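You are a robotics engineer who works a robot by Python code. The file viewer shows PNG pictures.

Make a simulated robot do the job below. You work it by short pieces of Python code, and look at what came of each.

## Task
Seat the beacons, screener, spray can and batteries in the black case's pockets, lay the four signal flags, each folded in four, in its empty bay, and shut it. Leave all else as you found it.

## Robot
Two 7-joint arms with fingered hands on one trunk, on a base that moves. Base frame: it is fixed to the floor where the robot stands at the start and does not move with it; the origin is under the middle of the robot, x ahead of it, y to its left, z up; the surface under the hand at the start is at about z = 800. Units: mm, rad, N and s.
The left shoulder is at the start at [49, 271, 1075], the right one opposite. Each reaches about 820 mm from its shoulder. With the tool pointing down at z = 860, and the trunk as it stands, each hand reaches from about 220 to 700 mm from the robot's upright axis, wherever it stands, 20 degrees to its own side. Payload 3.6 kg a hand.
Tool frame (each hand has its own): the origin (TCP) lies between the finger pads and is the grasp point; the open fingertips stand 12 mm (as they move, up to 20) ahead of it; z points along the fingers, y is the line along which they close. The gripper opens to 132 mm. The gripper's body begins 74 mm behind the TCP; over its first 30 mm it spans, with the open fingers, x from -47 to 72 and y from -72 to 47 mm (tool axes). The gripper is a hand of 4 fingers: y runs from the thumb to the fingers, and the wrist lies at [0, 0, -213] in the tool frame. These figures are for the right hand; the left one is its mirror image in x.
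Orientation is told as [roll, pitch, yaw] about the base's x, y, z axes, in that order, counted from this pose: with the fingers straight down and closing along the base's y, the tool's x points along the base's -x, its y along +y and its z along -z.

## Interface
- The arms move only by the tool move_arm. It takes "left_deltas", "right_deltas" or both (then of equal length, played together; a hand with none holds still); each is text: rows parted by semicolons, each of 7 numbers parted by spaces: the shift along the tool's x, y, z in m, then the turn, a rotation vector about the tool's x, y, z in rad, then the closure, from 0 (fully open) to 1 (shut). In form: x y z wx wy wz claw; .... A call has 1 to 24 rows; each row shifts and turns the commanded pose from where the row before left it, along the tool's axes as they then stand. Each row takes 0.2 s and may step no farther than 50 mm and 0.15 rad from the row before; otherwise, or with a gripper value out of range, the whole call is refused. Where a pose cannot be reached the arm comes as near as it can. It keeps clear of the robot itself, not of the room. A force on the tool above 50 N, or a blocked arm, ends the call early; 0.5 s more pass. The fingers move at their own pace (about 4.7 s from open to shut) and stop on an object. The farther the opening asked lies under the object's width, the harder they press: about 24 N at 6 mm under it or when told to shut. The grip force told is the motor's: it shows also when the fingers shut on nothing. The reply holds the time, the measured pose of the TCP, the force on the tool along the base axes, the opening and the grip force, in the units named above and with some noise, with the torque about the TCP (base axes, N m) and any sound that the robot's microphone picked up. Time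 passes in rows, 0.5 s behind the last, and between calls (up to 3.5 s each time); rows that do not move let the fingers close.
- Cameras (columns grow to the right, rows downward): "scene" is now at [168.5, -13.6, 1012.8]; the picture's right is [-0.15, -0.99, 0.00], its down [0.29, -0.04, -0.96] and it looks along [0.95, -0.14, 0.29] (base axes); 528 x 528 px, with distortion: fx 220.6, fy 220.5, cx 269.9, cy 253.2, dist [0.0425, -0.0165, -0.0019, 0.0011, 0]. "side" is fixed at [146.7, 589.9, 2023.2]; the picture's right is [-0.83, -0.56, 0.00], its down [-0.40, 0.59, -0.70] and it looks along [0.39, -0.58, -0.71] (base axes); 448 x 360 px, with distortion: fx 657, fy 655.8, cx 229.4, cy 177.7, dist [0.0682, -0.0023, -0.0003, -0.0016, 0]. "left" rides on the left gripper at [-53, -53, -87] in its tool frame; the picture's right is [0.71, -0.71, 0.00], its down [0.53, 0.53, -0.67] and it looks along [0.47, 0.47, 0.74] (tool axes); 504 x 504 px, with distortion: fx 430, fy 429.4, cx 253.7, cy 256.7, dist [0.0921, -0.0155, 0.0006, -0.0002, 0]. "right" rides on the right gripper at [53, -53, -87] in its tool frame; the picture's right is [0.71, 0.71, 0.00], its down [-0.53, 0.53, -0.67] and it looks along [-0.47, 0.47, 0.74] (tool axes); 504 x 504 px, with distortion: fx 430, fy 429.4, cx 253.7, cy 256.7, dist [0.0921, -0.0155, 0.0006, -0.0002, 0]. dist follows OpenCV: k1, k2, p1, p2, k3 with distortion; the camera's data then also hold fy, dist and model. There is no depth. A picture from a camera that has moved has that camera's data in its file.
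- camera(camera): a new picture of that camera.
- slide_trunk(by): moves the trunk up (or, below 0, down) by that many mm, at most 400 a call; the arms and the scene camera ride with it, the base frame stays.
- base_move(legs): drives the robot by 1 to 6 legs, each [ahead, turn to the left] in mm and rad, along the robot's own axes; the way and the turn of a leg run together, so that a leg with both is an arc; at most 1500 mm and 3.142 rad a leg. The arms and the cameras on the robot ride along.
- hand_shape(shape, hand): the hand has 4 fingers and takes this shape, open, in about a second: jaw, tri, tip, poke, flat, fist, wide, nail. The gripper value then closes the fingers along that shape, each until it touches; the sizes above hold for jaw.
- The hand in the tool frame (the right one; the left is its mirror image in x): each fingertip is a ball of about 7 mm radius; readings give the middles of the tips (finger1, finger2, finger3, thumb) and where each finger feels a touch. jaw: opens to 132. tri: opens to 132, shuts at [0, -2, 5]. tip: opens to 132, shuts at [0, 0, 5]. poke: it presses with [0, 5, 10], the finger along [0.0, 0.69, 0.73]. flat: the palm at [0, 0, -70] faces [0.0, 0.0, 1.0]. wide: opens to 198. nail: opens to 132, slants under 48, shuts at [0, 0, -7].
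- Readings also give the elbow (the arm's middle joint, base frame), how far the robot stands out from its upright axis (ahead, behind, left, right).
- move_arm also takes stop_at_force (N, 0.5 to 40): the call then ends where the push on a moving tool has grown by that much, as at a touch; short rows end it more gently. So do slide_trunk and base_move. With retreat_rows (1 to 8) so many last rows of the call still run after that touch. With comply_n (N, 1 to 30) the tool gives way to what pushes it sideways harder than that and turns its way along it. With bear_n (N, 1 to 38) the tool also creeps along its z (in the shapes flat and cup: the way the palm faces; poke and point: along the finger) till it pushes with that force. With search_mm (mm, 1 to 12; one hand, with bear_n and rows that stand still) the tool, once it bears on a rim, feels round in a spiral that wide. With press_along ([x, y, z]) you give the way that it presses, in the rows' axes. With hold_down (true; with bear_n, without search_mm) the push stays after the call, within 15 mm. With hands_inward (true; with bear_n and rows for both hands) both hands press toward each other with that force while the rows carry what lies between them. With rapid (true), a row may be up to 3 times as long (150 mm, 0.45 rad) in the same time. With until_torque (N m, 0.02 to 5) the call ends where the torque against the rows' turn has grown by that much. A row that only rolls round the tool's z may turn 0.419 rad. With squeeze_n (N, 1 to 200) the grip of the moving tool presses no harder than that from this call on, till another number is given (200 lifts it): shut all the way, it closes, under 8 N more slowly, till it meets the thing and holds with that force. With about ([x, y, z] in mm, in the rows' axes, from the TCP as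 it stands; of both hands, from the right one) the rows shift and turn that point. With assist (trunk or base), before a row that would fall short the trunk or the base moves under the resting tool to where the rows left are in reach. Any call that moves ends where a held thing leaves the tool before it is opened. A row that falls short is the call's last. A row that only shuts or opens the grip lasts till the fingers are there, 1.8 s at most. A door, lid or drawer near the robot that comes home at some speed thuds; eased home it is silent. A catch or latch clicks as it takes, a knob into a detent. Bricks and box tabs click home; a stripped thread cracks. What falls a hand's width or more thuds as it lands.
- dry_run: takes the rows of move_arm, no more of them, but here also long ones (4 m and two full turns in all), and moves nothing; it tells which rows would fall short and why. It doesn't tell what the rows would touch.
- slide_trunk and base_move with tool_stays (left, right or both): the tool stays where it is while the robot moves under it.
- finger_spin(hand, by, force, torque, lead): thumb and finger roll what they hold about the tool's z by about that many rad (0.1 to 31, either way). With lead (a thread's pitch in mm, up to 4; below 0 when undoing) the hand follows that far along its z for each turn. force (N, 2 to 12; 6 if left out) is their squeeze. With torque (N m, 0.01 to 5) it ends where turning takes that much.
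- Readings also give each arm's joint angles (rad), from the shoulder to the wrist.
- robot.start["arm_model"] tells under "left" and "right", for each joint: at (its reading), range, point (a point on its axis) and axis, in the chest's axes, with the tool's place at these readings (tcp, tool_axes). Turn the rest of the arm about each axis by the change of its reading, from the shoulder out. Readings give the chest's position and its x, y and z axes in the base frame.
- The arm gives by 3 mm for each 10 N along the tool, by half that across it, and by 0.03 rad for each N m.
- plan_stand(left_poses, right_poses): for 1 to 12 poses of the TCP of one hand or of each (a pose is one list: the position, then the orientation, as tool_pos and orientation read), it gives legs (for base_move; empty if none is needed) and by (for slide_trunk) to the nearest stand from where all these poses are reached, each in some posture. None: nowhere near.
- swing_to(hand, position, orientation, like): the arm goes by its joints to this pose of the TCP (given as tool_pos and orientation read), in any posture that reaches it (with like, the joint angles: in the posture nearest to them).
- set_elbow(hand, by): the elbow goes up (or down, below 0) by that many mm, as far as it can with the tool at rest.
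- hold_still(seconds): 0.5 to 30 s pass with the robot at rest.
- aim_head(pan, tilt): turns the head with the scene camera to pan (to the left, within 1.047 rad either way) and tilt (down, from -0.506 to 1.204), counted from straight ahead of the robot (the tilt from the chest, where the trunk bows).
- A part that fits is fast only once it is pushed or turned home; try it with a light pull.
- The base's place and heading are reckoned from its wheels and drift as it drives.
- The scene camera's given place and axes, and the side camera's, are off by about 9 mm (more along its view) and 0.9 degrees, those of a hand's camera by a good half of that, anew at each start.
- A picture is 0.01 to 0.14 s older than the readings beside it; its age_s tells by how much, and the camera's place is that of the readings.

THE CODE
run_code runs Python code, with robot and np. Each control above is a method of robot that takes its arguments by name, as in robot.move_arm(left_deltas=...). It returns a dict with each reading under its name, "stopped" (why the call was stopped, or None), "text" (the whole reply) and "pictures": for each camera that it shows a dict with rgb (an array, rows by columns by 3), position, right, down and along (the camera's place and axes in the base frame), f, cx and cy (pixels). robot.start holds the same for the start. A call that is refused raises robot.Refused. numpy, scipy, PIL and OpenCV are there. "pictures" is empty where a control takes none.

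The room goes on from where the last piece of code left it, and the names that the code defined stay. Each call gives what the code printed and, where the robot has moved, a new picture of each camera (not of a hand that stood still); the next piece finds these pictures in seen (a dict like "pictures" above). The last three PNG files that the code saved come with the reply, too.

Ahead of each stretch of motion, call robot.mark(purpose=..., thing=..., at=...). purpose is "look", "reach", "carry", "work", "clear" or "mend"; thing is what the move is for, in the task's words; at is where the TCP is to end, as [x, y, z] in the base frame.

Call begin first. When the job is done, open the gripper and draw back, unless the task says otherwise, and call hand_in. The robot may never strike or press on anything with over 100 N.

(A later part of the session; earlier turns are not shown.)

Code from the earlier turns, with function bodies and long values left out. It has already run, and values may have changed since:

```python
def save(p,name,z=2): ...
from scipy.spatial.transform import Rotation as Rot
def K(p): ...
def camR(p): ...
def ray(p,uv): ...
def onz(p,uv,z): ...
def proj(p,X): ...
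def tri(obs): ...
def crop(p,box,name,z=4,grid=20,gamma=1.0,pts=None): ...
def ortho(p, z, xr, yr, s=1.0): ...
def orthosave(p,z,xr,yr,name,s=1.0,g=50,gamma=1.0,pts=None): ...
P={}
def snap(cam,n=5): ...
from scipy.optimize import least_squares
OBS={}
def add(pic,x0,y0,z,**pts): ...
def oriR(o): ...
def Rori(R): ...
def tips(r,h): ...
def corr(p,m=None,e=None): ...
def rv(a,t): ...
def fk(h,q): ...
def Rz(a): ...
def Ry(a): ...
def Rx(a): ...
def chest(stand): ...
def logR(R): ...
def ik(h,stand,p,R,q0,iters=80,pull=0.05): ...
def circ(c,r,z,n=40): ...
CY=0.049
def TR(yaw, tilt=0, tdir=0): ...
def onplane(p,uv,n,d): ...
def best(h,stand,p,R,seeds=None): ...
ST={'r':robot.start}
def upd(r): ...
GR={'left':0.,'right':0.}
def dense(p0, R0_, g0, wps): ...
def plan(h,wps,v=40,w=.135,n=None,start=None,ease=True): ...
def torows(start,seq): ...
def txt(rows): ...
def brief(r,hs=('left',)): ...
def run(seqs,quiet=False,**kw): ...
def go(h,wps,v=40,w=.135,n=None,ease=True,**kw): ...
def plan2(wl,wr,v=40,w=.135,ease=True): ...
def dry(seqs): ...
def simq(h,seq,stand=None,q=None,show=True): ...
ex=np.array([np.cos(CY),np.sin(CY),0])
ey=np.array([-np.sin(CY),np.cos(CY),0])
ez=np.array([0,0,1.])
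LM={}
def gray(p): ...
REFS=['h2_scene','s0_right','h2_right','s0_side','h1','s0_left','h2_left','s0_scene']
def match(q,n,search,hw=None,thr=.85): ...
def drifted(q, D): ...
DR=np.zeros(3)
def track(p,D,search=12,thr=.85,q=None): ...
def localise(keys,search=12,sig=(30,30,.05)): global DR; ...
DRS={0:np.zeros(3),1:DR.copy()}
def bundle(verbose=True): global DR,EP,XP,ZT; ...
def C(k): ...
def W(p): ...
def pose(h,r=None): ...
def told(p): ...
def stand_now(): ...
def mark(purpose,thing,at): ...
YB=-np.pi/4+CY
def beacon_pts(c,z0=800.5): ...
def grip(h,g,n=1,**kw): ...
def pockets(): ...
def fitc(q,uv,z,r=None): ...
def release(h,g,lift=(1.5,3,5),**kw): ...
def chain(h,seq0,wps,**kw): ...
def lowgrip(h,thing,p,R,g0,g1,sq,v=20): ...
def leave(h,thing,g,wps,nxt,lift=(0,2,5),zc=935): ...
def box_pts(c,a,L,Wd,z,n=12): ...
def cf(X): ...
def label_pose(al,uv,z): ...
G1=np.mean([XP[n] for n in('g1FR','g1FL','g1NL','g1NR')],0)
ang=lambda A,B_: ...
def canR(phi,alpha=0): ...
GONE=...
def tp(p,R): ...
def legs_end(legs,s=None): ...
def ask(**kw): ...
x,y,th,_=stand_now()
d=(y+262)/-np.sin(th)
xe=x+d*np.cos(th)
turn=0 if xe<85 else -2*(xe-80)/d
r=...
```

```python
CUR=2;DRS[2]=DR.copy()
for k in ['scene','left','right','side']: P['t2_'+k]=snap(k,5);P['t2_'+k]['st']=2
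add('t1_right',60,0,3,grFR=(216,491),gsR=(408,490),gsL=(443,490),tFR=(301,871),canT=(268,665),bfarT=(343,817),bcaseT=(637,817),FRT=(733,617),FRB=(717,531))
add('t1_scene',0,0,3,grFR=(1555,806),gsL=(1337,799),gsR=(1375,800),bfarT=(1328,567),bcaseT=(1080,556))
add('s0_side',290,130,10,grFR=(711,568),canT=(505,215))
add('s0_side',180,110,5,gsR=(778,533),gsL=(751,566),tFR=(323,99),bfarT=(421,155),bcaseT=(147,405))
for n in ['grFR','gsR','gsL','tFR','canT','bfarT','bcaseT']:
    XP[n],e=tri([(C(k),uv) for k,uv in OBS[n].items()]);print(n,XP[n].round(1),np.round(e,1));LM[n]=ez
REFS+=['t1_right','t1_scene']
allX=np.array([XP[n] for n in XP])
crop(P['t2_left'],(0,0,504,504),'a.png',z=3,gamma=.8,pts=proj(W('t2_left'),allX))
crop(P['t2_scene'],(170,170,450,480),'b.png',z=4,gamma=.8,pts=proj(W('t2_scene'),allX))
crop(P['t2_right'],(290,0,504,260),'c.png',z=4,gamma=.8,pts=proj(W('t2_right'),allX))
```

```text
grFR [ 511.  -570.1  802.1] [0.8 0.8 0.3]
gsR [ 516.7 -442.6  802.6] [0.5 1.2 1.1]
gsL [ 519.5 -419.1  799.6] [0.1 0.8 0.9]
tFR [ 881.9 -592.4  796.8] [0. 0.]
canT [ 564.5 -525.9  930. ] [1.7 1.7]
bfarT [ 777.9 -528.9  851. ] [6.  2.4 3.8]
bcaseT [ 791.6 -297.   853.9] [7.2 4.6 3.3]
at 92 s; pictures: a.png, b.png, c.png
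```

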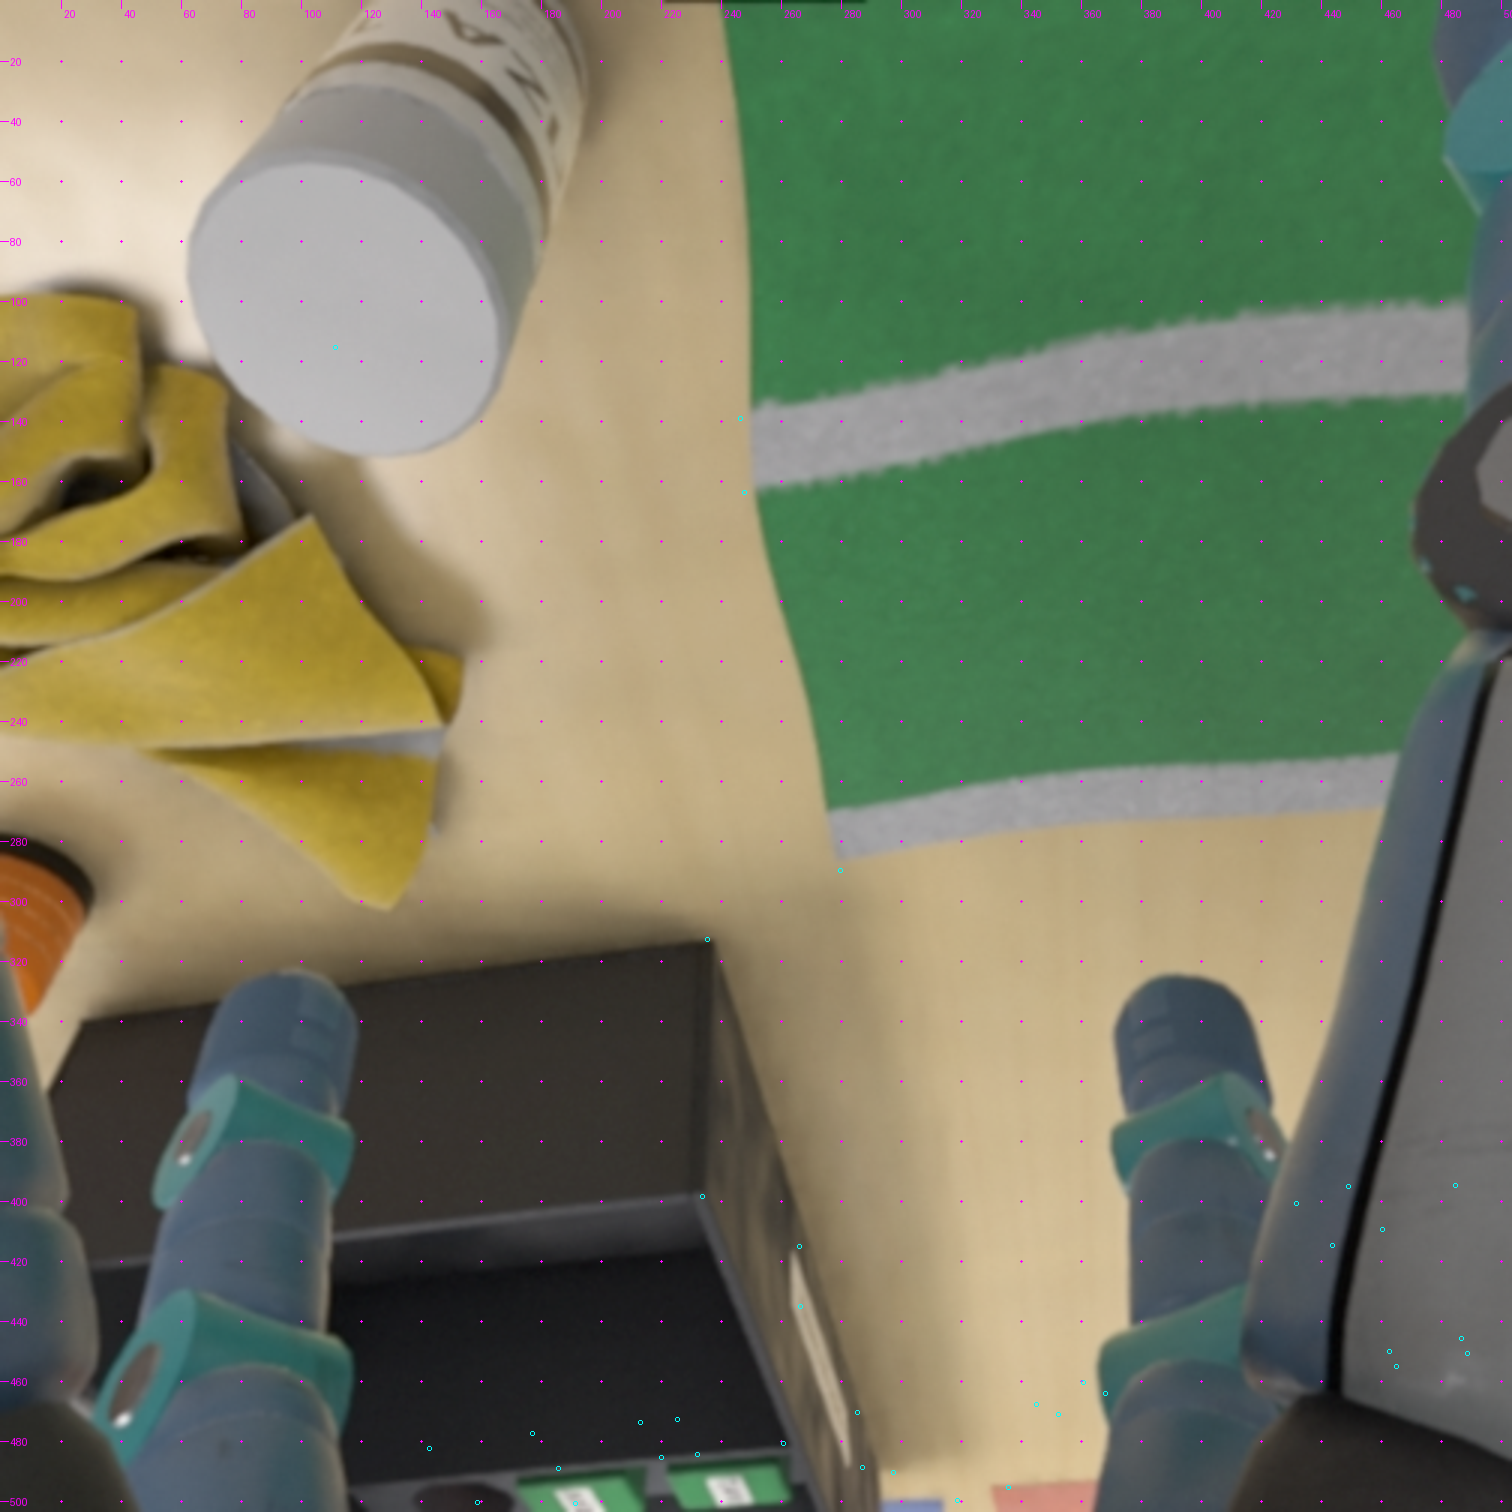

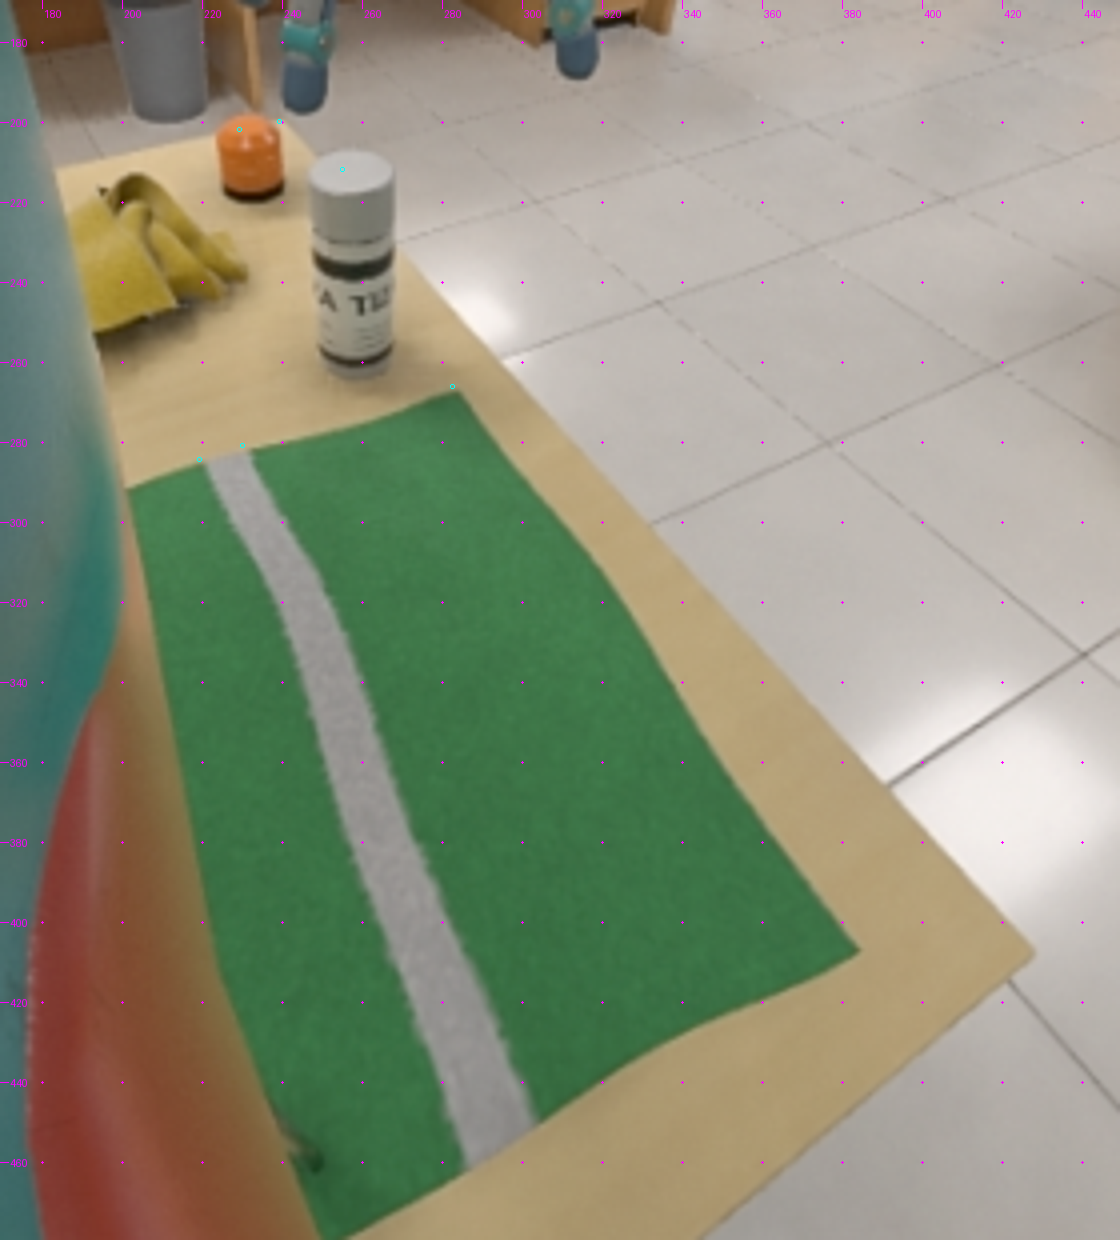

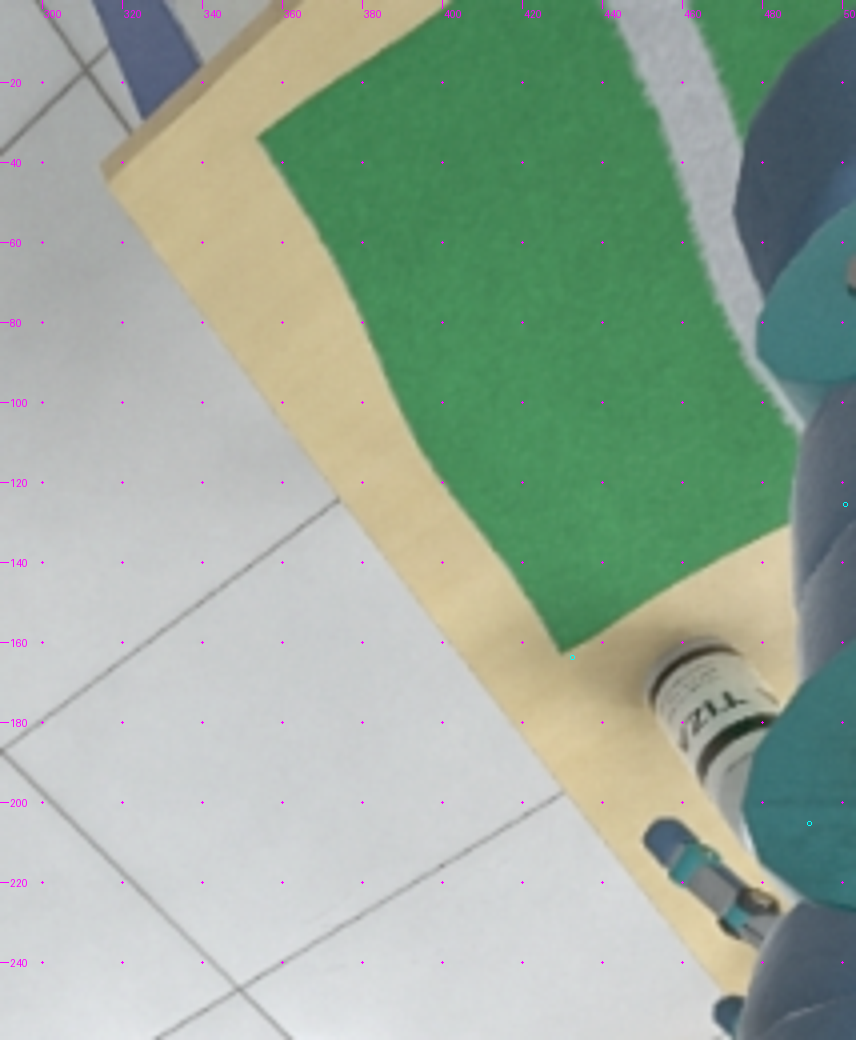

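```python
def fitdrift(obs,sig=(10,10,.01)):
    global DR
    D0=DR.copy()
    def res(D):
        out=[(proj(drifted(corr(P[k]),D),XP[n] if isinstance(n,str) else n)-np.array(uv)) for k,n,uv in obs]
        c=np.r_[stand_now()[:2],0];t=told(c);w=Rz(D[2])@t+[D[0],D[1],0]
        return np.r_[np.concatenate(out),(w-c)[:2]/sig[0],(D[2]-D0[2])/sig[2]]
    s=least_squares(res,DR,loss='soft_l1',x_scale=[1,1,.002]);DR=s.x;DRS[CUR]=DR.copy();print('drift',DR.round(4),s.fun.round(1))
def cp(x0,y0,z,X,Y): return (x0+X/z-.5,y0+Y/z-.5)
fitdrift([('t2_left',n,cp(0,0,3,*uv)) for n,uv in dict(gsR=(752,409),gsL=(756,490),grFL=(836,860),FRB=(714,940),FRT=(703,1197),LBR=(794,1250)).items()]+[('t2_scene',n,cp(170,170,4,*uv)) for n,uv in dict(grFR=(459,391),gsR=(249,450),gsL=(205,462)).items()]+[('t2_right','grFR',cp(290,0,4,561,654))])
al=W('t2_left');pts=[cp(0,0,3,*u) for u in[(188,270),(200,330),(240,392),(310,440),(385,456),(450,440),(492,390),(498,330),(470,255),(400,190),(310,163),(230,190)]]
for z in(925,928,931):
    X=onz(al,pts,z)[:,:2];s=least_squares(lambda v:np.linalg.norm(X-v[:2],axis=1)-v[2],[565,-528,22]);print(z,s.x,np.abs(s.fun).max(),onz(W('t2_scene'),cp(170,170,4,352,170),z))
print(onz(W('t2_scene'),[cp(170,170,4,356,378),cp(170,170,4,859,950),cp(170,170,4,1035,953)],801))
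print(stand_now(),pose('left'))
```

```text
drift [-1.682 -5.696  0.031] [ 0.1  0.9 -0.5 -1.3  2.4  2.4 -2.  -1.4  0.1 -1.4  0.5 -1.7 -0.1 -0.1 -0.5 -0.2 -0.2  0.2  1.  -0.3  0.1 -0.4  1.3]
925 [ 567.259 -525.433   22.607] 0.29663658463489995 [ 574.207 -531.1    925.   ]
928 [ 566.138 -526.566   22.262] 0.29210865022386656 [ 569.328 -529.18   928.   ]
931 [ 565.017 -527.7     21.917] 0.2875807406115314 [ 564.449 -527.259  931.   ]
[[ 546.716 -519.282  801.   ]
 [ 208.281 -567.928  801.   ]
 [ 182.961 -622.749  801.   ]]
(np.float64(81.66740549852616), np.float64(-272.0537539327628), np.float64(-1.4691741859458134), 1288.8) (array([ 506.333, -527.186, 1030.8  ]), array([[-0.601,  0.799,  0.001],
       [ 0.799,  0.601, -0.002],
       [-0.002,  0.   , -1.   ]]))
at 92 s; pictures: none, as the robot has not moved
```

```python
CAN=np.array([565.3,-527.4,876.])
def simfull(h,seq,q=None,stand=None,pull=0.0):
    stand=stand or stand_now();q=np.array(ST['r'][h+'_joint angles']) if q is None else q;Q=[q];E=[];PT=[]
    for p,R,g in seq:
        q,e,a,pts=ik(h,stand,p,R,q,20,pull);E.append(max(e,a*300));Q.append(q);PT.append(pts)
    return np.array(Q),np.array(E),np.array(PT)
for phi in(-.5,-.8,-1.1,-1.4,-1.7):
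    Rg=canR(phi,.06);d=Rg[:,2];pre=CAN-d*55
    p,R=pose('left')
    seq=plan('left',[(CAN-d*100+[0,0,30],Rg,0.2,50),(pre,Rg,0.25)])
    Q,E,PT=simfull('left',seq,pull=.02)
    print(phi,len(seq),'err',E.max().round(1),'travel',np.abs(np.diff(Q,axis=0)).sum(0).round(1),'maxstep',np.abs(np.diff(Q,axis=0)).max().round(2),'end',Q[-1].round(2),PT[-1][3].round(0))
    dry({'left':seq})
```

```text
-0.5 14 err 54.5 travel [0.8 1.7 0.9 0.9 1.5 1.  1.7] maxstep 0.24 end [ 1.09  0.25 -2.56  1.77 -2.2   2.    1.21] [ 409. -543. 1131.]
dry: left hand would fall short: row 4, 5, 12 (row 4: joint 3, 4 at its end (1 is at the shoulder); short by 4.0 mm and 0.035 rad; another posture of the arm reaches the last pose; with assist the robot looks for a place from which the rows are in reach)
left fingertips at the last pose, as now bent (base frame): [[484.0, -560.0, 930.0], [536.0, -472.0, 929.0], [531.0, -468.0, 827.0], [480.0, -557.0, 828.0]]
-0.8 15 err 143.6 travel [1.  1.9 0.9 0.8 2.3 1.  2. ] maxstep 0.3 end [ 1.01  0.25 -2.56  1.88 -2.48  2.    1.25] [ 415. -528. 1111.]
dry: left hand would fall short: row 4, 5, 6, 7, 8, 9, 10, 11, 12, 13 (row 4: joint 3, 4 at its end (1 is at the shoulder); short by 12.0 mm and 0.157 rad; another posture of the arm reaches the last pose; with assist the robot looks for a place from which the rows are in reach)
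left fingertips at the last pose, as now bent (base frame): [[481.0, -539.0, 930.0], [557.0, -470.0, 930.0], [553.0, -465.0, 827.0], [478.0, -535.0, 828.0]]
-1.1 16 err 236.9 travel [1.4 2.3 0.9 0.7 2.6 1.  2.5] maxstep 0.45 end [ 1.    0.12 -2.56  2.01 -2.57  2.    1.4 ] [ 376. -525. 1101.]
dry: left hand would fall short: row 4, 5, 6, 7, 8, 9, 10, 11, 12, 13, 14 (row 4: joint 4, 6 at its end (1 is at the shoulder); short by 11.0 mm and 0.122 rad; another posture of the arm reaches the last pose; with assist the robot looks for a place from which the rows are in reach)
left fingertips at the last pose, as now bent (base frame): [[484.0, -519.0, 930.0], [577.0, -475.0, 929.0], [575.0, -469.0, 827.0], [482.0, -514.0, 828.0]]
-1.4 17 err 330.5 travel [2.5 2.2 1.6 0.4 2.3 1.  2.6] maxstep 0.88 end [ 1.04 -0.39 -2.56  2.29 -2.08  2.    1.99] [ 222. -483. 1105.]
dry: left hand would fall short: row 4, 5, 6, 7, 8, 9, 10, 11, 12, 13, 14, 15 (row 4: joint 4 at its end (1 is at the shoulder); short by 11.0 mm and 0.14 rad; another posture of the arm reaches the last pose; with assist the robot looks for a place from which the rows are in reach)
left fingertips at the last pose, as now bent (base frame): [[493.0, -500.0, 930.0], [594.0, -486.0, 930.0], [594.0, -480.0, 827.0], [493.0, -495.0, 828.0]]
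-1.7 18 err 786.9 travel [3.5 0.5 3.  0.2 1.2 1.  0.8] maxstep 0.63 end [ 0.39  1.58 -2.56  2.5  -2.85  2.   -0.04] [ 678. -258. 1278.]
dry: left hand would fall short: row 4, 5, 6, 7, 8, 9, 10, 11, 12, 13, 14, 15, 16 (row 4: joint 3, 4 at its end (1 is at the shoulder); short by 11.0 mm and 0.14 rad; another posture of the arm reaches the last pose; with assist the robot looks for a place from which the rows are in reach)
left fingertips at the last pose, as now bent (base frame): [[507.0, -485.0, 930.0], [608.0, -501.0, 929.0], [610.0, -495.0, 827.0], [509.0, -480.0, 828.0]]
at 92 s; pictures: scene, side
```

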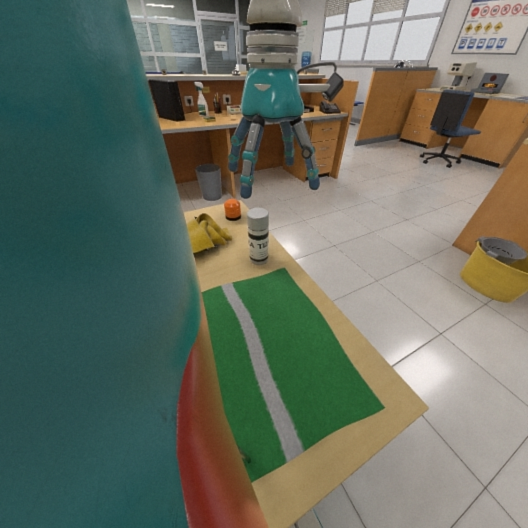

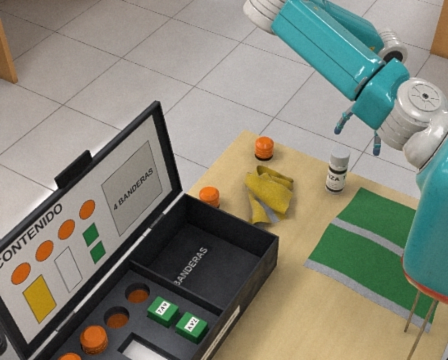

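```python
def fkw(h,q,stand=None):
    c,Rc=chest(stand or stand_now());x,R,pts,_=fk(h,q);return c+Rc@x,Rc@R,c+pts@Rc.T
def jointpath(h,q0,q1,g,n=16):
    out=[]
    for t in np.linspace(0,1,n+1)[1:]:
        x,R,pts=fkw(h,q0+(q1-q0)*t);out.append((x,R,g))
    return out
q0=np.array(ST['r']['left_joint angles']);print(q0)
res_=[]
for phi in(-.6,-.9,-1.2,-1.5):
  for k in range(4):
    Rg=canR(phi,.06)@Rz(k*np.pi/2);d=Rg[:,2];pre=CAN-d*70
    q,e,a,pts=ik('left',stand_now(),pre,Rg,[0.0,.9,-.8,1.7,-1.7,-.9,0],80,.03)
    sq=jointpath('left',q0,q,0.2);X=np.array([s[0] for s in sq])
    print(phi,k,round(e,1),q.round(2),'elb',pts[3].round(0),'cam',(Rg@[-1,-1,0]/1.414).round(1),'zmin',X[:,2].min().round(0),'mid',X[7].round(0),X[11].round(0), robot.dry_run(left_deltas=txt(torows(pose('left'),sq)))['text'][:110].split('\n')[0])
```

```text
[ 1.709  1.696 -2.108  2.334 -1.648  1.021 -0.134]
-0.6 0 56.9 [ 0.28  0.77 -1.6   1.86 -0.72 -2.   -2.99] elb [ 565. -329. 1056.] cam [-0.6 -0.8  0. ] zmin 845.0 mid [ 313. -653.  966.] [ 378. -660.  913.] every row is in reach
-0.6 1 0.0 [-0.48  0.33 -0.55  1.81 -1.55 -1.34  1.12] elb [ 428. -124. 1016.] cam [-0.  0. -1.] zmin 880.0 mid [ 194. -629.  999.] [ 289. -676. 1000.] every row is in reach
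-0.6 2 0.0 [-0.49  0.32 -0.55  1.81 -1.56 -1.34 -0.45] elb [ 426. -123. 1015.] cam [ 0.6  0.8 -0. ] zmin 880.0 mid [ 192. -629. 1000.] [ 288. -676. 1001.] every row is in reach
-0.6 3 0.0 [-0.47  0.35 -0.57  1.81 -1.53 -1.37 -2.02] elb [ 435. -127. 1016.] cam [ 0. -0.  1.] zmin 880.0 mid [ 198. -630.  998.] [ 292. -675.  998.] every row is in reach
-0.9 0 19.7 [ 0.28  0.93 -1.8   1.89 -0.92 -2.   -2.99] elb [ 602. -315. 1090.] cam [-0.8 -0.6  0. ] zmin 866.0 mid [ 350. -623.  947.] [ 416. -616.  904.] every row is in reach
-0.9 1 0.0 [-0.49  0.69 -0.74  1.87 -1.5  -1.32  1.32] elb [ 527. -117. 1064.] cam [-0.  0. -1.] zmin 880.0 mid [ 267. -607.  956.] [ 333. -626.  944.] every row is in reach
-0.9 2 0.0 [-0.5   0.68 -0.72  1.87 -1.51 -1.3  -0.25] elb [ 523. -114. 1063.] cam [ 0.8  0.6 -0. ] zmin 880.0 mid [ 264. -606.  956.] [ 331. -627.  945.] every row is in reach
-0.9 3 0.0 [-0.49  0.7  -0.75  1.87 -1.49 -1.33 -1.82] elb [ 529. -119. 1064.] cam [ 0. -0.  1.] zmin 880.0 mid [ 268. -607.  956.] [ 335. -626.  944.] every row is in reach
-1.2 0 0.0 [-0.79  0.38 -0.15  1.82 -2.33 -0.58 -2.78] elb [ 432.  -41. 1074.] cam [-0.9 -0.4  0. ] zmin 880.0 mid [ 232. -614.  949.] [ 307. -640.  946.] every row is in reach
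-1.2 1 0.0 [-0.44  0.99 -0.92  1.84 -1.57 -1.29  1.6 ] elb [ 597. -140. 1118.] cam [-0.   0.1 -1. ] zmin 880.0 mid [ 343. -595.  926.] [ 393. -590.  905.] every row is in reach
-1.2 2 0.0 [-0.45  0.98 -0.9   1.84 -1.58 -1.27  0.02] elb [ 594. -137. 1117.] cam [ 0.9  0.4 -0. ] zmin 880.0 mid [ 341. -595.  926.] [ 391. -591.  905.] every row is in reach
-1.2 3 0.0 [-0.46  0.98 -0.89  1.84 -1.58 -1.26 -1.55] elb [ 593. -135. 1117.] cam [ 0.  -0.1  1. ] zmin 880.0 mid [ 340. -595.  926.] [ 390. -591.  905.] every row is in reach
-1.5 0 0.0 [-0.68  0.9  -0.45  1.69 -2.19 -0.86 -2.61] elb [ 569.  -83. 1131.] cam [-1.  -0.1  0. ] zmin 878.0 mid [ 358. -618.  912.] [ 407. -601.  891.] every row is in reach
-1.5 1 0.0 [-0.32  1.19 -1.1   1.71 -1.75 -1.27  1.9 ] elb [ 635. -174. 1159.] cam [-0.   0.1 -1. ] zmin 876.0 mid [ 416. -597.  907.] [ 458. -572.  881.] every row is in reach
-1.5 2 0.0 [-0.35  1.18 -1.06  1.71 -1.77 -1.25  0.34] elb [ 633. -168. 1158.] cam [ 1.   0.1 -0. ] zmin 876.0 mid [ 414. -597.  907.] [ 456. -573.  881.] every row is in reach
-1.5 3 0.0 [-0.38  1.17 -1.02  1.71 -1.79 -1.22 -1.23] elb [ 631. -163. 1157.] cam [ 0.  -0.1  1. ] zmin 876.0 mid [ 411. -598.  907.] [ 453. -574.  881.] every row is in reach
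at 92 s; pictures: scene, side
```

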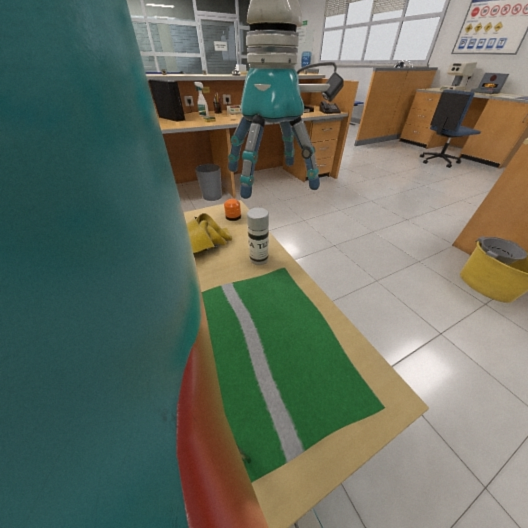

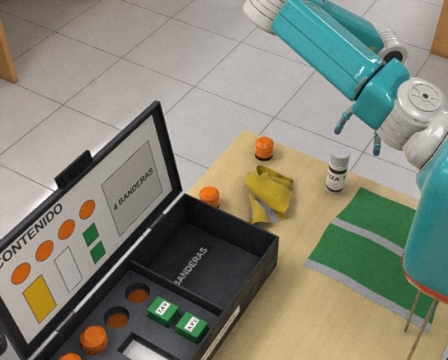

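```python
def hand_pts(p,R,g,h='left'):
    r=73-66*g;pts=[]
    for d in([1,0],[0,1],[-1,0],[0,-1]):
        for rr,z in[(r,5),(r*.75+20,-10),(r*.35+44,-35),(30,-78)]: pts.append([d[0]*rr,d[1]*rr,z])
    s=-1 if h=='left' else 1
    pts.append([s*60,-60,-92])
    return p+np.array(pts)@R.T
def can_clear(seq):
    out=[]
    for p,R,g in seq:
        X=hand_pts(p,R,g);dr=np.maximum(np.linalg.norm(X[:,:2]-CAN[:2],axis=1)-22,0);dz=np.maximum(X[:,2]-930,0);out.append((np.hypot(dr,dz).min()-9,X[:,2].min()-809))
    return np.array(out).min(0).round(0)
RC=canR(-1.1,.06)@Rz(np.pi);dC=RC[:,2];pre=CAN-dC*60
p,R=pose('left')
for mid,f in [((440,-530,935),.6),((420,-550,940),.55),((400,-570,945),.55),((470,-510,940),.7)]:
    Rm=R@Rot.from_rotvec(logR(R.T@RC)*f).as_matrix()
    seq=plan('left',[(mid,Rm,0.15,80),(pre-dC*15,RC,0.25,20),(pre,RC,0.27)])
    Q,E,PT=simfull('left',seq,pull=.02)
    print(mid,len(seq),'clear',can_clear(seq),'err',E.max().round(1),'travel',np.abs(np.diff(Q,axis=0)).sum(0).round(1),'end',Q[-1].round(2),PT[-1][3].round(0))
    dry({'left':seq})
```

```text
(440, -530, 935) 20 clear [18. 28.] err 28.3 travel [2.7 2.3 2.7 0.8 2.3 2.3 3.5] end [-0.68  0.59 -0.41  1.84 -1.82 -0.87 -0.03] [ 492.  -68. 1077.]
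dry: every row is in reach
left fingertips at the last pose, as now bent (base frame): [[573.0, -465.0, 828.0], [480.0, -508.0, 828.0], [482.0, -514.0, 931.0], [575.0, -471.0, 930.0]]
(420, -550, 940) 20 clear [19. 28.] err 11.8 travel [2.7 2.3 2.7 0.8 2.3 2.3 3.4] end [-0.68  0.59 -0.41  1.84 -1.82 -0.86 -0.03] [ 492.  -68. 1077.]
dry: every row is in reach
left fingertips at the last pose, as now bent (base frame): [[573.0, -464.0, 828.0], [480.0, -508.0, 828.0], [482.0, -514.0, 931.0], [575.0, -471.0, 930.0]]
(400, -570, 945) 20 clear [20. 28.] err 9.2 travel [2.7 2.4 2.6 0.8 2.3 2.4 3.5] end [-0.68  0.58 -0.41  1.84 -1.83 -0.86 -0.03] [ 490.  -67. 1077.]
dry: every row is in reach
left fingertips at the last pose, as now bent (base frame): [[573.0, -465.0, 827.0], [480.0, -508.0, 828.0], [482.0, -514.0, 930.0], [575.0, -471.0, 930.0]]
(470, -510, 940) 20 clear [ 4. 28.] err 126.1 travel [2.7 2.3 2.7 0.8 2.2 2.2 4. ] end [-0.69  0.56 -0.39  1.84 -1.84 -0.84 -0.02] [ 486.  -65. 1076.]
dry: every row is in reach
left fingertips at the last pose, as now bent (base frame): [[573.0, -465.0, 828.0], [480.0, -508.0, 828.0], [482.0, -514.0, 931.0], [575.0, -471.0, 930.0]]
at 92 s; pictures: scene, side
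```

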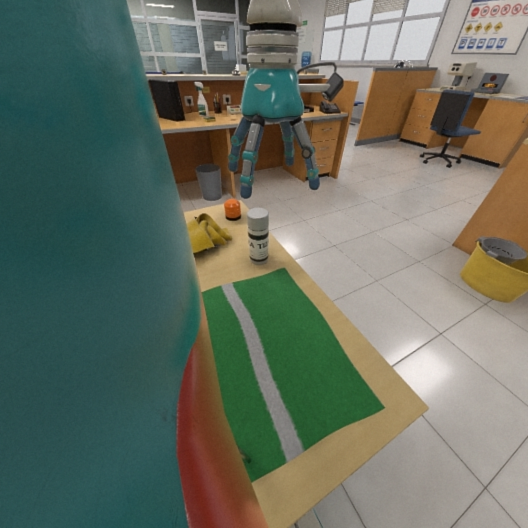

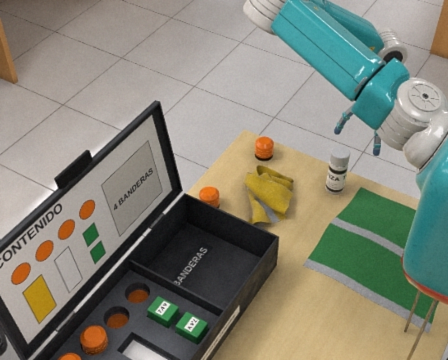

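```python
pre=CAN-dC*65
q1,e,a,pts=ik('left',stand_now(),pre,RC,[-0.45,0.9,-0.85,1.84,-1.56,-1.27,0],80,.03);print(q1.round(2),e,pts[3].round(0))
sq=jointpath('left',q0,q1,0.2,10)
wps=[(x+[0,0,20*np.sin(np.pi*(i+1)/10)],R_,0.27*(i+1)/10,30) for i,(x,R_,g) in enumerate(sq[:-1])]+[(pre,RC,0.27)]
seq=plan('left',wps,v=36,w=.12);print(len(seq),can_clear(seq));d=dry({'left':seq})
if 'every row' in d['text']:
    mark('reach','spray can',pre)
    r=run({'left':seq});print(r['left_elbow'])
    P['a_left']=snap('left',3);P['a_scene']=snap('scene',3)
    def can_pts(c): return np.r_[circ(c,22,801),circ(c,22,930),circ(c,22,876)]
    crop(P['a_left'],(0,0,504,504),'a.png',z=2,pts=proj(W('a_left'),can_pts(CAN)))
    crop(P['a_scene'],(150,150,350,330),'b.png',z=5,pts=proj(W('a_scene'),can_pts(CAN)))
```

```text
[-0.45  0.91 -0.86  1.85 -1.52 -1.3  -0.07] 1.5639978520007037e-05 [ 579. -134. 1100.]
25 [ 6. 28.]
dry: every row is in reach
left fingertips at the last pose, as now bent (base frame): [[571.0, -460.0, 828.0], [478.0, -504.0, 829.0], [480.0, -510.0, 931.0], [573.0, -467.0, 930.0]]
left pos [522.8, -481.0, 879.5] ori [-1.485, 0.784, 0.496] F [0.0, 0.0, -0.4] w 96.9 gf 0.0 q [0.079, 1.066, -1.592, 1.873, -1.208, -1.775, 0.019]
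   left joints allow a turn about the tool's z of : [3.142, -2.967]
[620.0, -268.9, 1114.2]
at 99 s; pictures: scene, left, side, a.png, b.png
```

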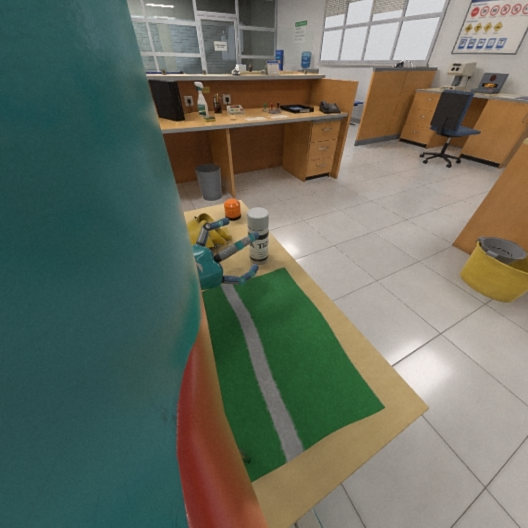

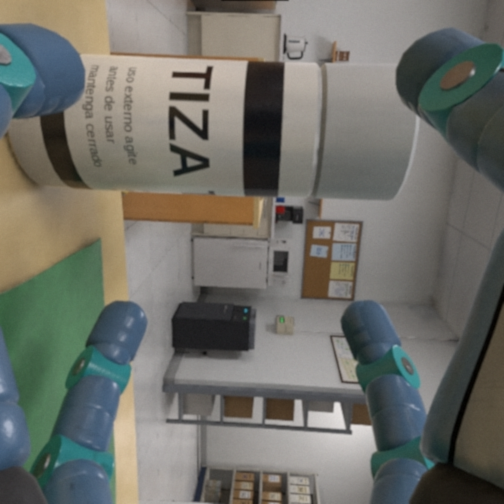

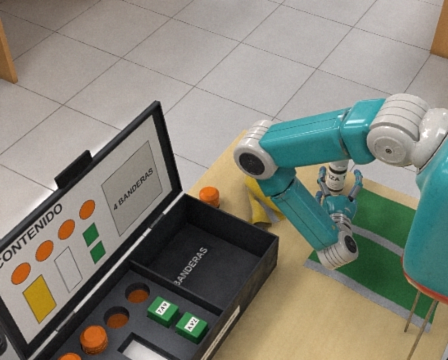

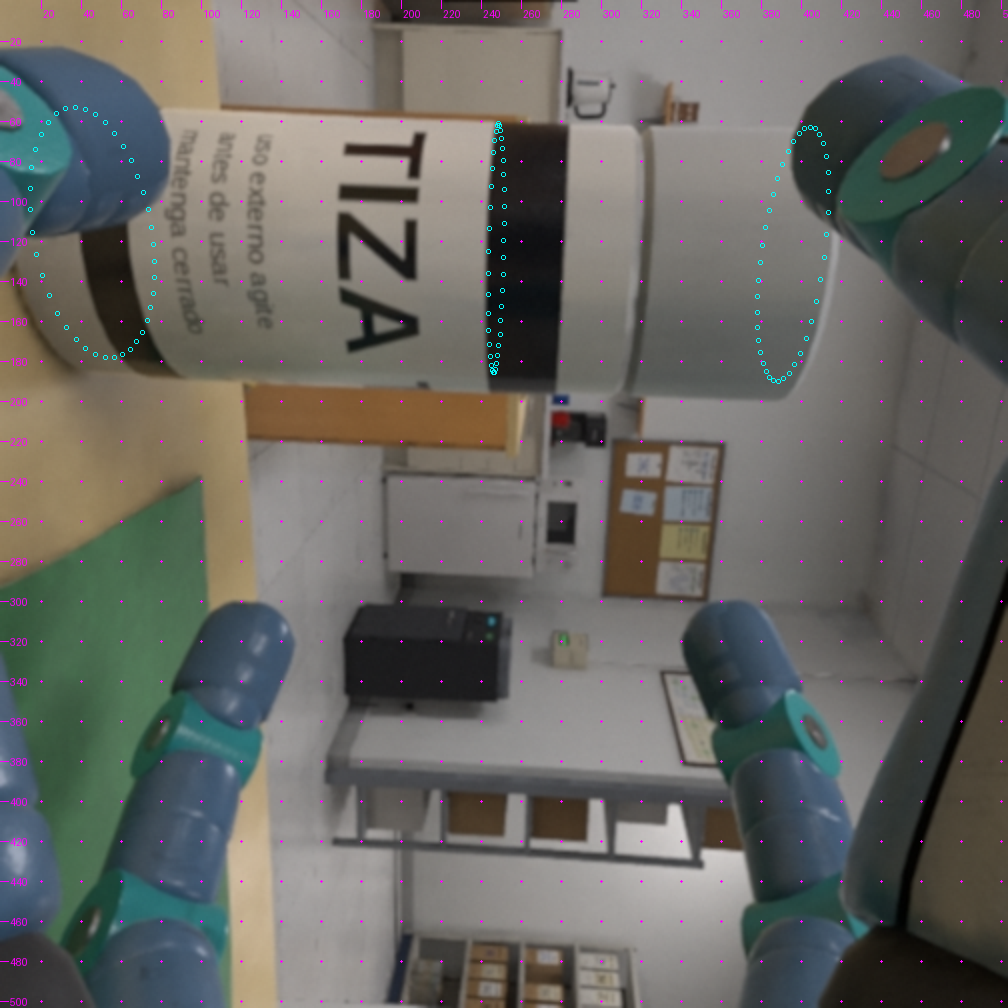

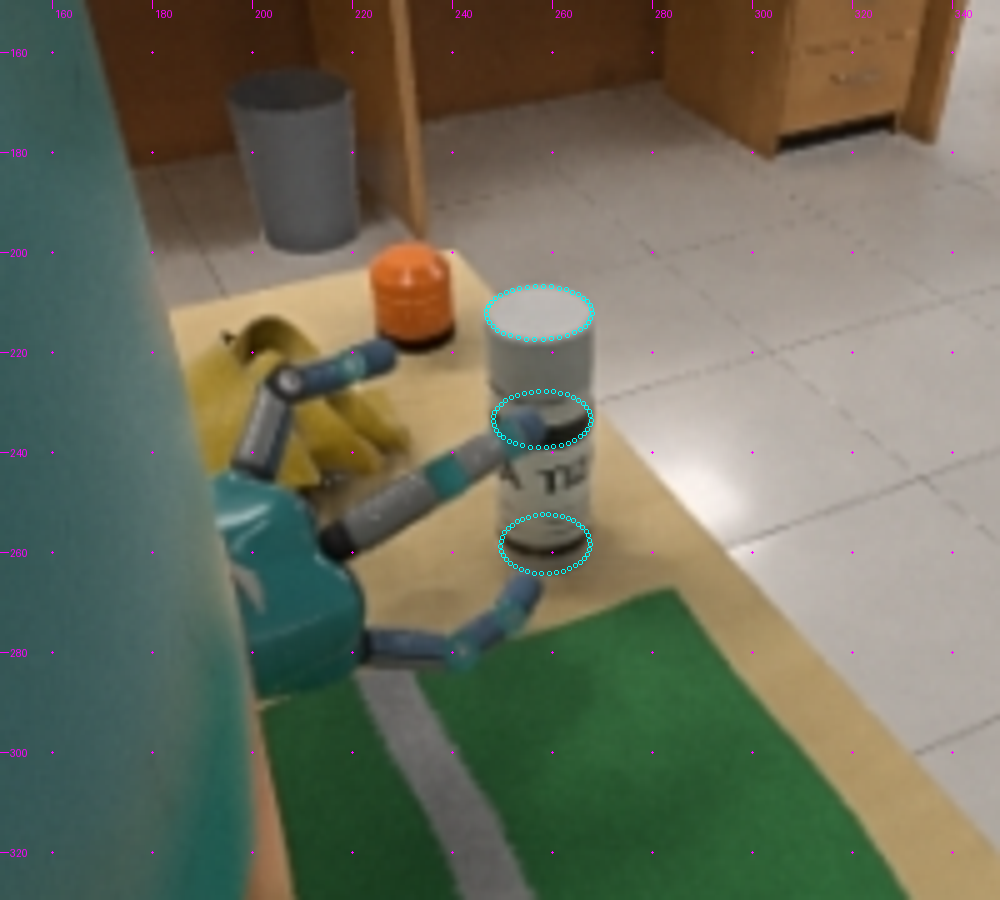

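```python
al=W('a_left');o=al['position']
def sil(uv,c,r):
    d=ray(al,uv)[:,:2];d/=np.linalg.norm(d,axis=1,keepdims=True);v=c-o[:2];return np.abs(d[:,0]*v[1]-d[:,1]*v[0])-r
def resc(v):
    c,r,H=v[:2],v[2],v[3]
    return np.r_[sil([(100,54),(250,60.5),(370,63),(100,190),(250,195.5),(370,199)],c,r),np.linalg.norm(onz(al,[(9,133),(20,165),(35,180)],800.8)[:,:2]-c,axis=1)-r,np.linalg.norm(onz(al,[(418,122),(413,160),(402,188)],800.8+H)[:,:2]-c,axis=1)-r,(H-128.5)/1,(r-22.5)/.5]
s=least_squares(resc,[565,-527,22.5,129]);print(s.x,s.fun.round(1))
cc=s.x[:2];print('along,lat',(cc-CAN[:2])@dC[:2],np.cross(dC[:2],cc-CAN[:2]))
if np.linalg.norm(cc-CAN[:2])<9:
    tg=np.r_[cc*.75+CAN[:2]*.25,874]-dC*3
    mark('reach','spray can',tg)
    r=go('left',[(tg,RC,0.36)],v=18)
    r=grip('left',0.75,2,squeeze_n=16)
    P['cg_left']=snap('left',3);CG=pose('left')
    crop(P['cg_left'],(0,0,504,504),'a.png',z=2,pts=proj(W('cg_left'),np.r_[circ(cc,22.5,801),circ(cc,22.5,930)]))
```

```text
[ 563.645 -522.847   22.933  129.45 ] [ 0.7  0.3  0.   0.5  0.4  0.3 -0.5  0.2 -0.6 -0.5  0.9 -0.1  0.9  0.9]
along,lat -4.799678168417442 0.5890223330203086
left pos [548.9, -532.4, 874.1] ori [-1.487, 0.782, 0.503] F [-0.2, 0.3, -0.3] w 84.3 gf 0.0 q [0.152, 1.082, -1.525, 1.801, -1.115, -1.656, 0.058]
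   left joints allow a turn about the tool's z of : [3.316, -2.967]
left pos [548.7, -532.4, 874.1] ori [-1.485, 0.782, 0.505] F [0.1, 0.1, -0.2] w 60.9 gf 16.1 q [0.15, 1.082, -1.525, 1.803, -1.115, -1.656, 0.058]
   left_mean force : [0.0, 0.16, -0.28]
   left_touch : [[-34.2, 2.6, 5.5], [-2.6, 34.6, 5.0], [35.8, -1.7, 3.9], [2.5, -33.4, 4.6]]
   right_mean force : [-0.01, -0.09, 0.02]
   left joints allow a turn about the tool's z of : [3.316, -2.967]
tips [[-37.5, -0.2, 5.0], [0.6, 37.6, 4.5], [37.1, -0.4, 5.7], [0.7, -36.5, 5.4]]
at 101 s; pictures: scene, left, side, a.png
```

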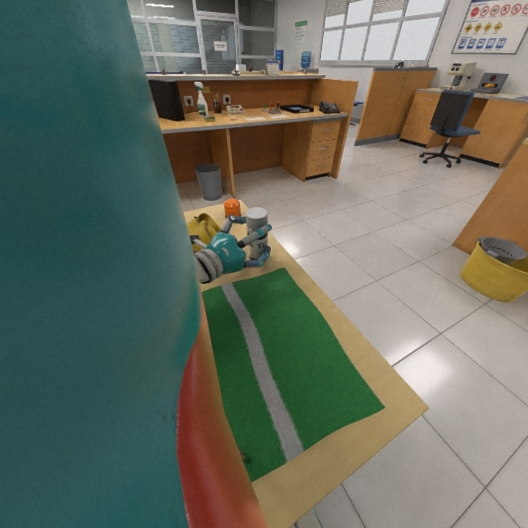

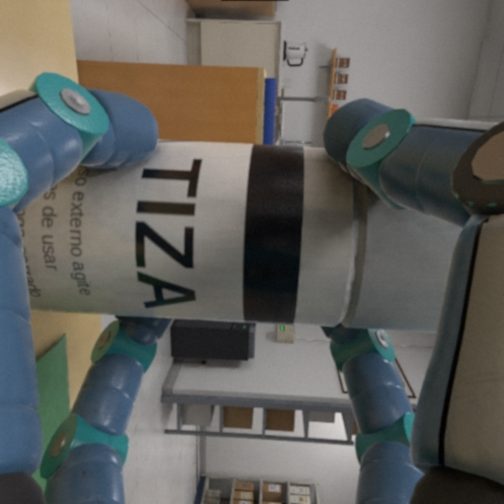

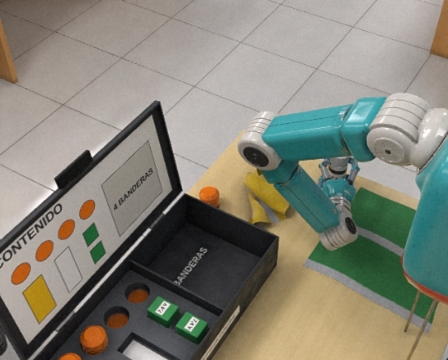

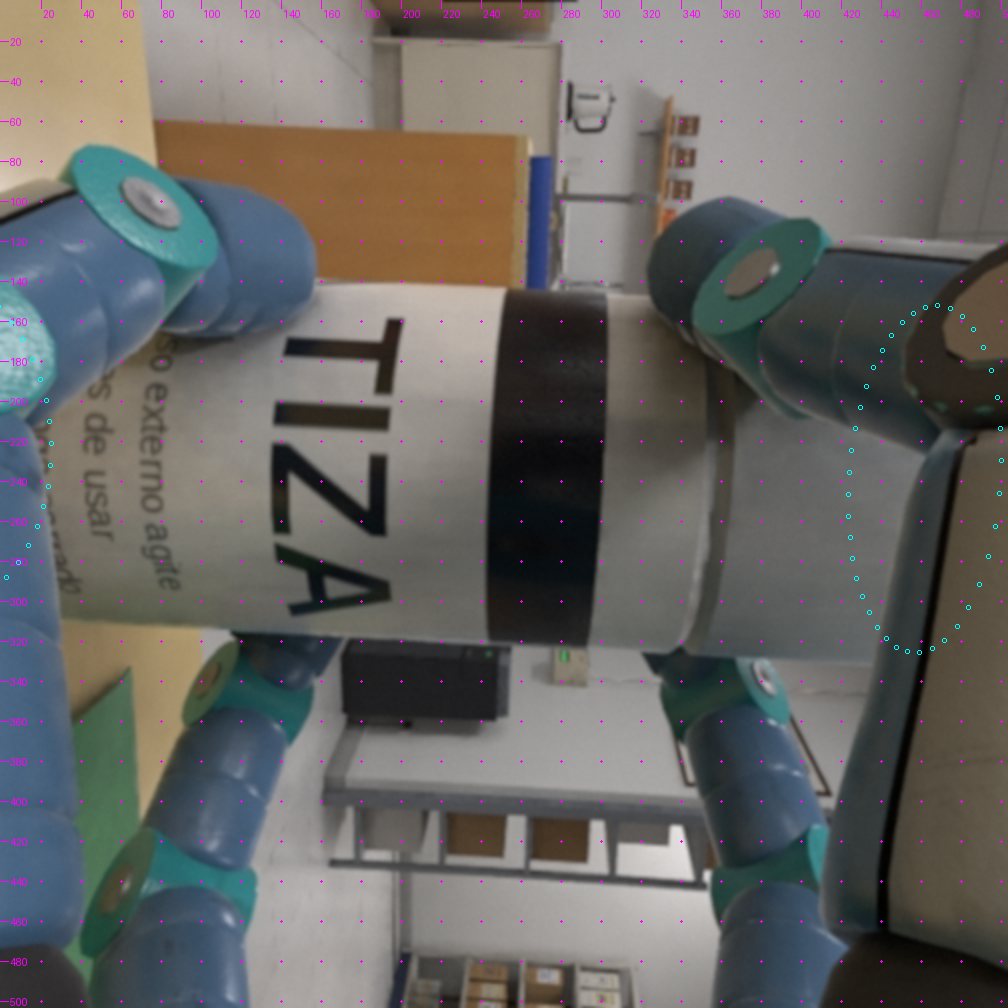

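```python
pg,Rg=CG;canc=Rg.T@(np.r_[cc,865.3]-pg);cana=Rg.T@ez;print(canc,cana)
phi=np.arctan2(Rg[1,2],Rg[0,2]);Rp=Rz(CY)@Ry(np.pi/2)@Rz(-phi)@Rg;print(Rori(Rp),Rp@cana)
WP=np.array([626,133,865.6])+[-2,1,0]
pp=WP+[0,0,22.7+7]-Rp@canc;print(pp)
q0=np.array(ST['r']['left_joint angles'])
lift=pg+[0,0,50];q0b=ik('left',stand_now(),lift,Rg,q0,40,0)[0]
def case_clear(X,rad):
    # clearance of points to the case body and lid
    L=X-XP['FRT'];u=L@ex;v=L@ey
    du=np.maximum(np.maximum(-u,u-251),0);dv=np.maximum(np.maximum(-v,v-508),0);dz=np.maximum(X[:,2]-906,0)
    body=np.sqrt(du**2+dv**2+dz**2)-rad
    ul=246+(X[:,2]-908)*.177;dl=np.sqrt(np.maximum(np.maximum(ul-u,u-ul-20),0)**2+dv**2+np.maximum(X[:,2]-1185,0)**2)-rad
    return body.min(),dl.min()
for seed in ([1.2,1.6,-1.8,1.7,-1.2,.9,.5],):
  for mid in [(560,-150,1010),(540,-250,1000),(600,-50,1000)]:
    Rm=Rz(-.5 if mid[1]<-100 else -.2)@Rp
    q1,e,a,pts=ik('left',stand_now(),mid,Rm,seed,80,.03);print(q1.round(2),round(e,1),pts[3].round(0))
    sq=jointpath('left',q0b,q1,GR['left'],10);print(np.array([s[0] for s in sq]).round(0).tolist())
    wps=[(lift,Rg,None,25)]+[(x,R_,None,30) for x,R_,g in sq]+[(pp+[0,0,85],Rp,None,40),(pp,Rp,None)]
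    seq=plan('left',wps,v=38,w=.125)
    cl=[case_clear(np.array([p+R@(canc+cana*t) for t in(-55,0,55)]),25)+case_clear(hand_pts(p,R,.55),10)+(min((p+R@(canc+cana*t))[2] for t in(-65,65))-800,) for p,R,g in seq[2:-5]]
    print(len(seq),np.min(cl,0).round(0));dry({'left':seq})
```

```text
[-5.799  6.457  2.453] [ 0.705 -0.707 -0.061]
[ 0.043 -0.043  2.403] [0.999 0.049 0.   ]
[632.767 134.882 897.222]
[ 0.44  2.53 -2.25  2.49 -1.9   0.05  1.72] 0.0 [ 560. -164. 1512.]
[[560.0, -517.0, 928.0], [558.0, -502.0, 929.0], [557.0, -476.0, 929.0], [559.0, -441.0, 931.0], [563.0, -399.0, 934.0], [568.0, -352.0, 942.0], [571.0, -301.0, 953.0], [572.0, -249.0, 969.0], [569.0, -198.0, 989.0], [560.0, -150.0, 1010.0]]
30 [ 21. 124.  29. 144.  54.]
dry: every row is in reach
left fingertips at the last pose, as now bent (base frame): [[612.0, 147.0, 892.0], [612.0, 94.0, 892.0], [666.0, 95.0, 889.0], [663.0, 147.0, 889.0]]
[ 0.6   2.47 -1.98  2.5  -2.12  0.41  2.26] 74.9 [ 578. -159. 1490.]
[[550.0, -535.0, 936.0], [536.0, -534.0, 943.0], [524.0, -521.0, 947.0], [519.0, -496.0, 948.0], [520.0, -462.0, 948.0], [530.0, -421.0, 949.0], [546.0, -375.0, 954.0], [567.0, -327.0, 963.0], [590.0, -279.0, 979.0], [612.0, -231.0, 1002.0]]
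34 [ 47. 109.  55. 131.  59.]
dry: every row is in reach
left fingertips at the last pose, as now bent (base frame): [[612.0, 147.0, 892.0], [612.0, 94.0, 892.0], [665.0, 95.0, 889.0], [663.0, 147.0, 889.0]]
[ 0.51  2.38 -2.56  2.13  0.75  0.33 -0.77] 20.1 [ 591. -164. 1479.]
[[596.0, -487.0, 877.0], [634.0, -431.0, 843.0], [671.0, -358.0, 828.0], [696.0, -277.0, 833.0], [705.0, -199.0, 854.0], [696.0, -133.0, 885.0], [673.0, -86.0, 917.0], [644.0, -62.0, 947.0], [621.0, -58.0, 973.0], [611.0, -67.0, 997.0]]
32 [-25.  58. -10.  54. -16.]
dry: every row is in reach
left fingertips at the last pose, as now bent (base frame): [[612.0, 147.0, 892.0], [612.0, 94.0, 892.0], [666.0, 95.0, 889.0], [663.0, 147.0, 889.0]]
at 101 s; pictures: scene, side
```

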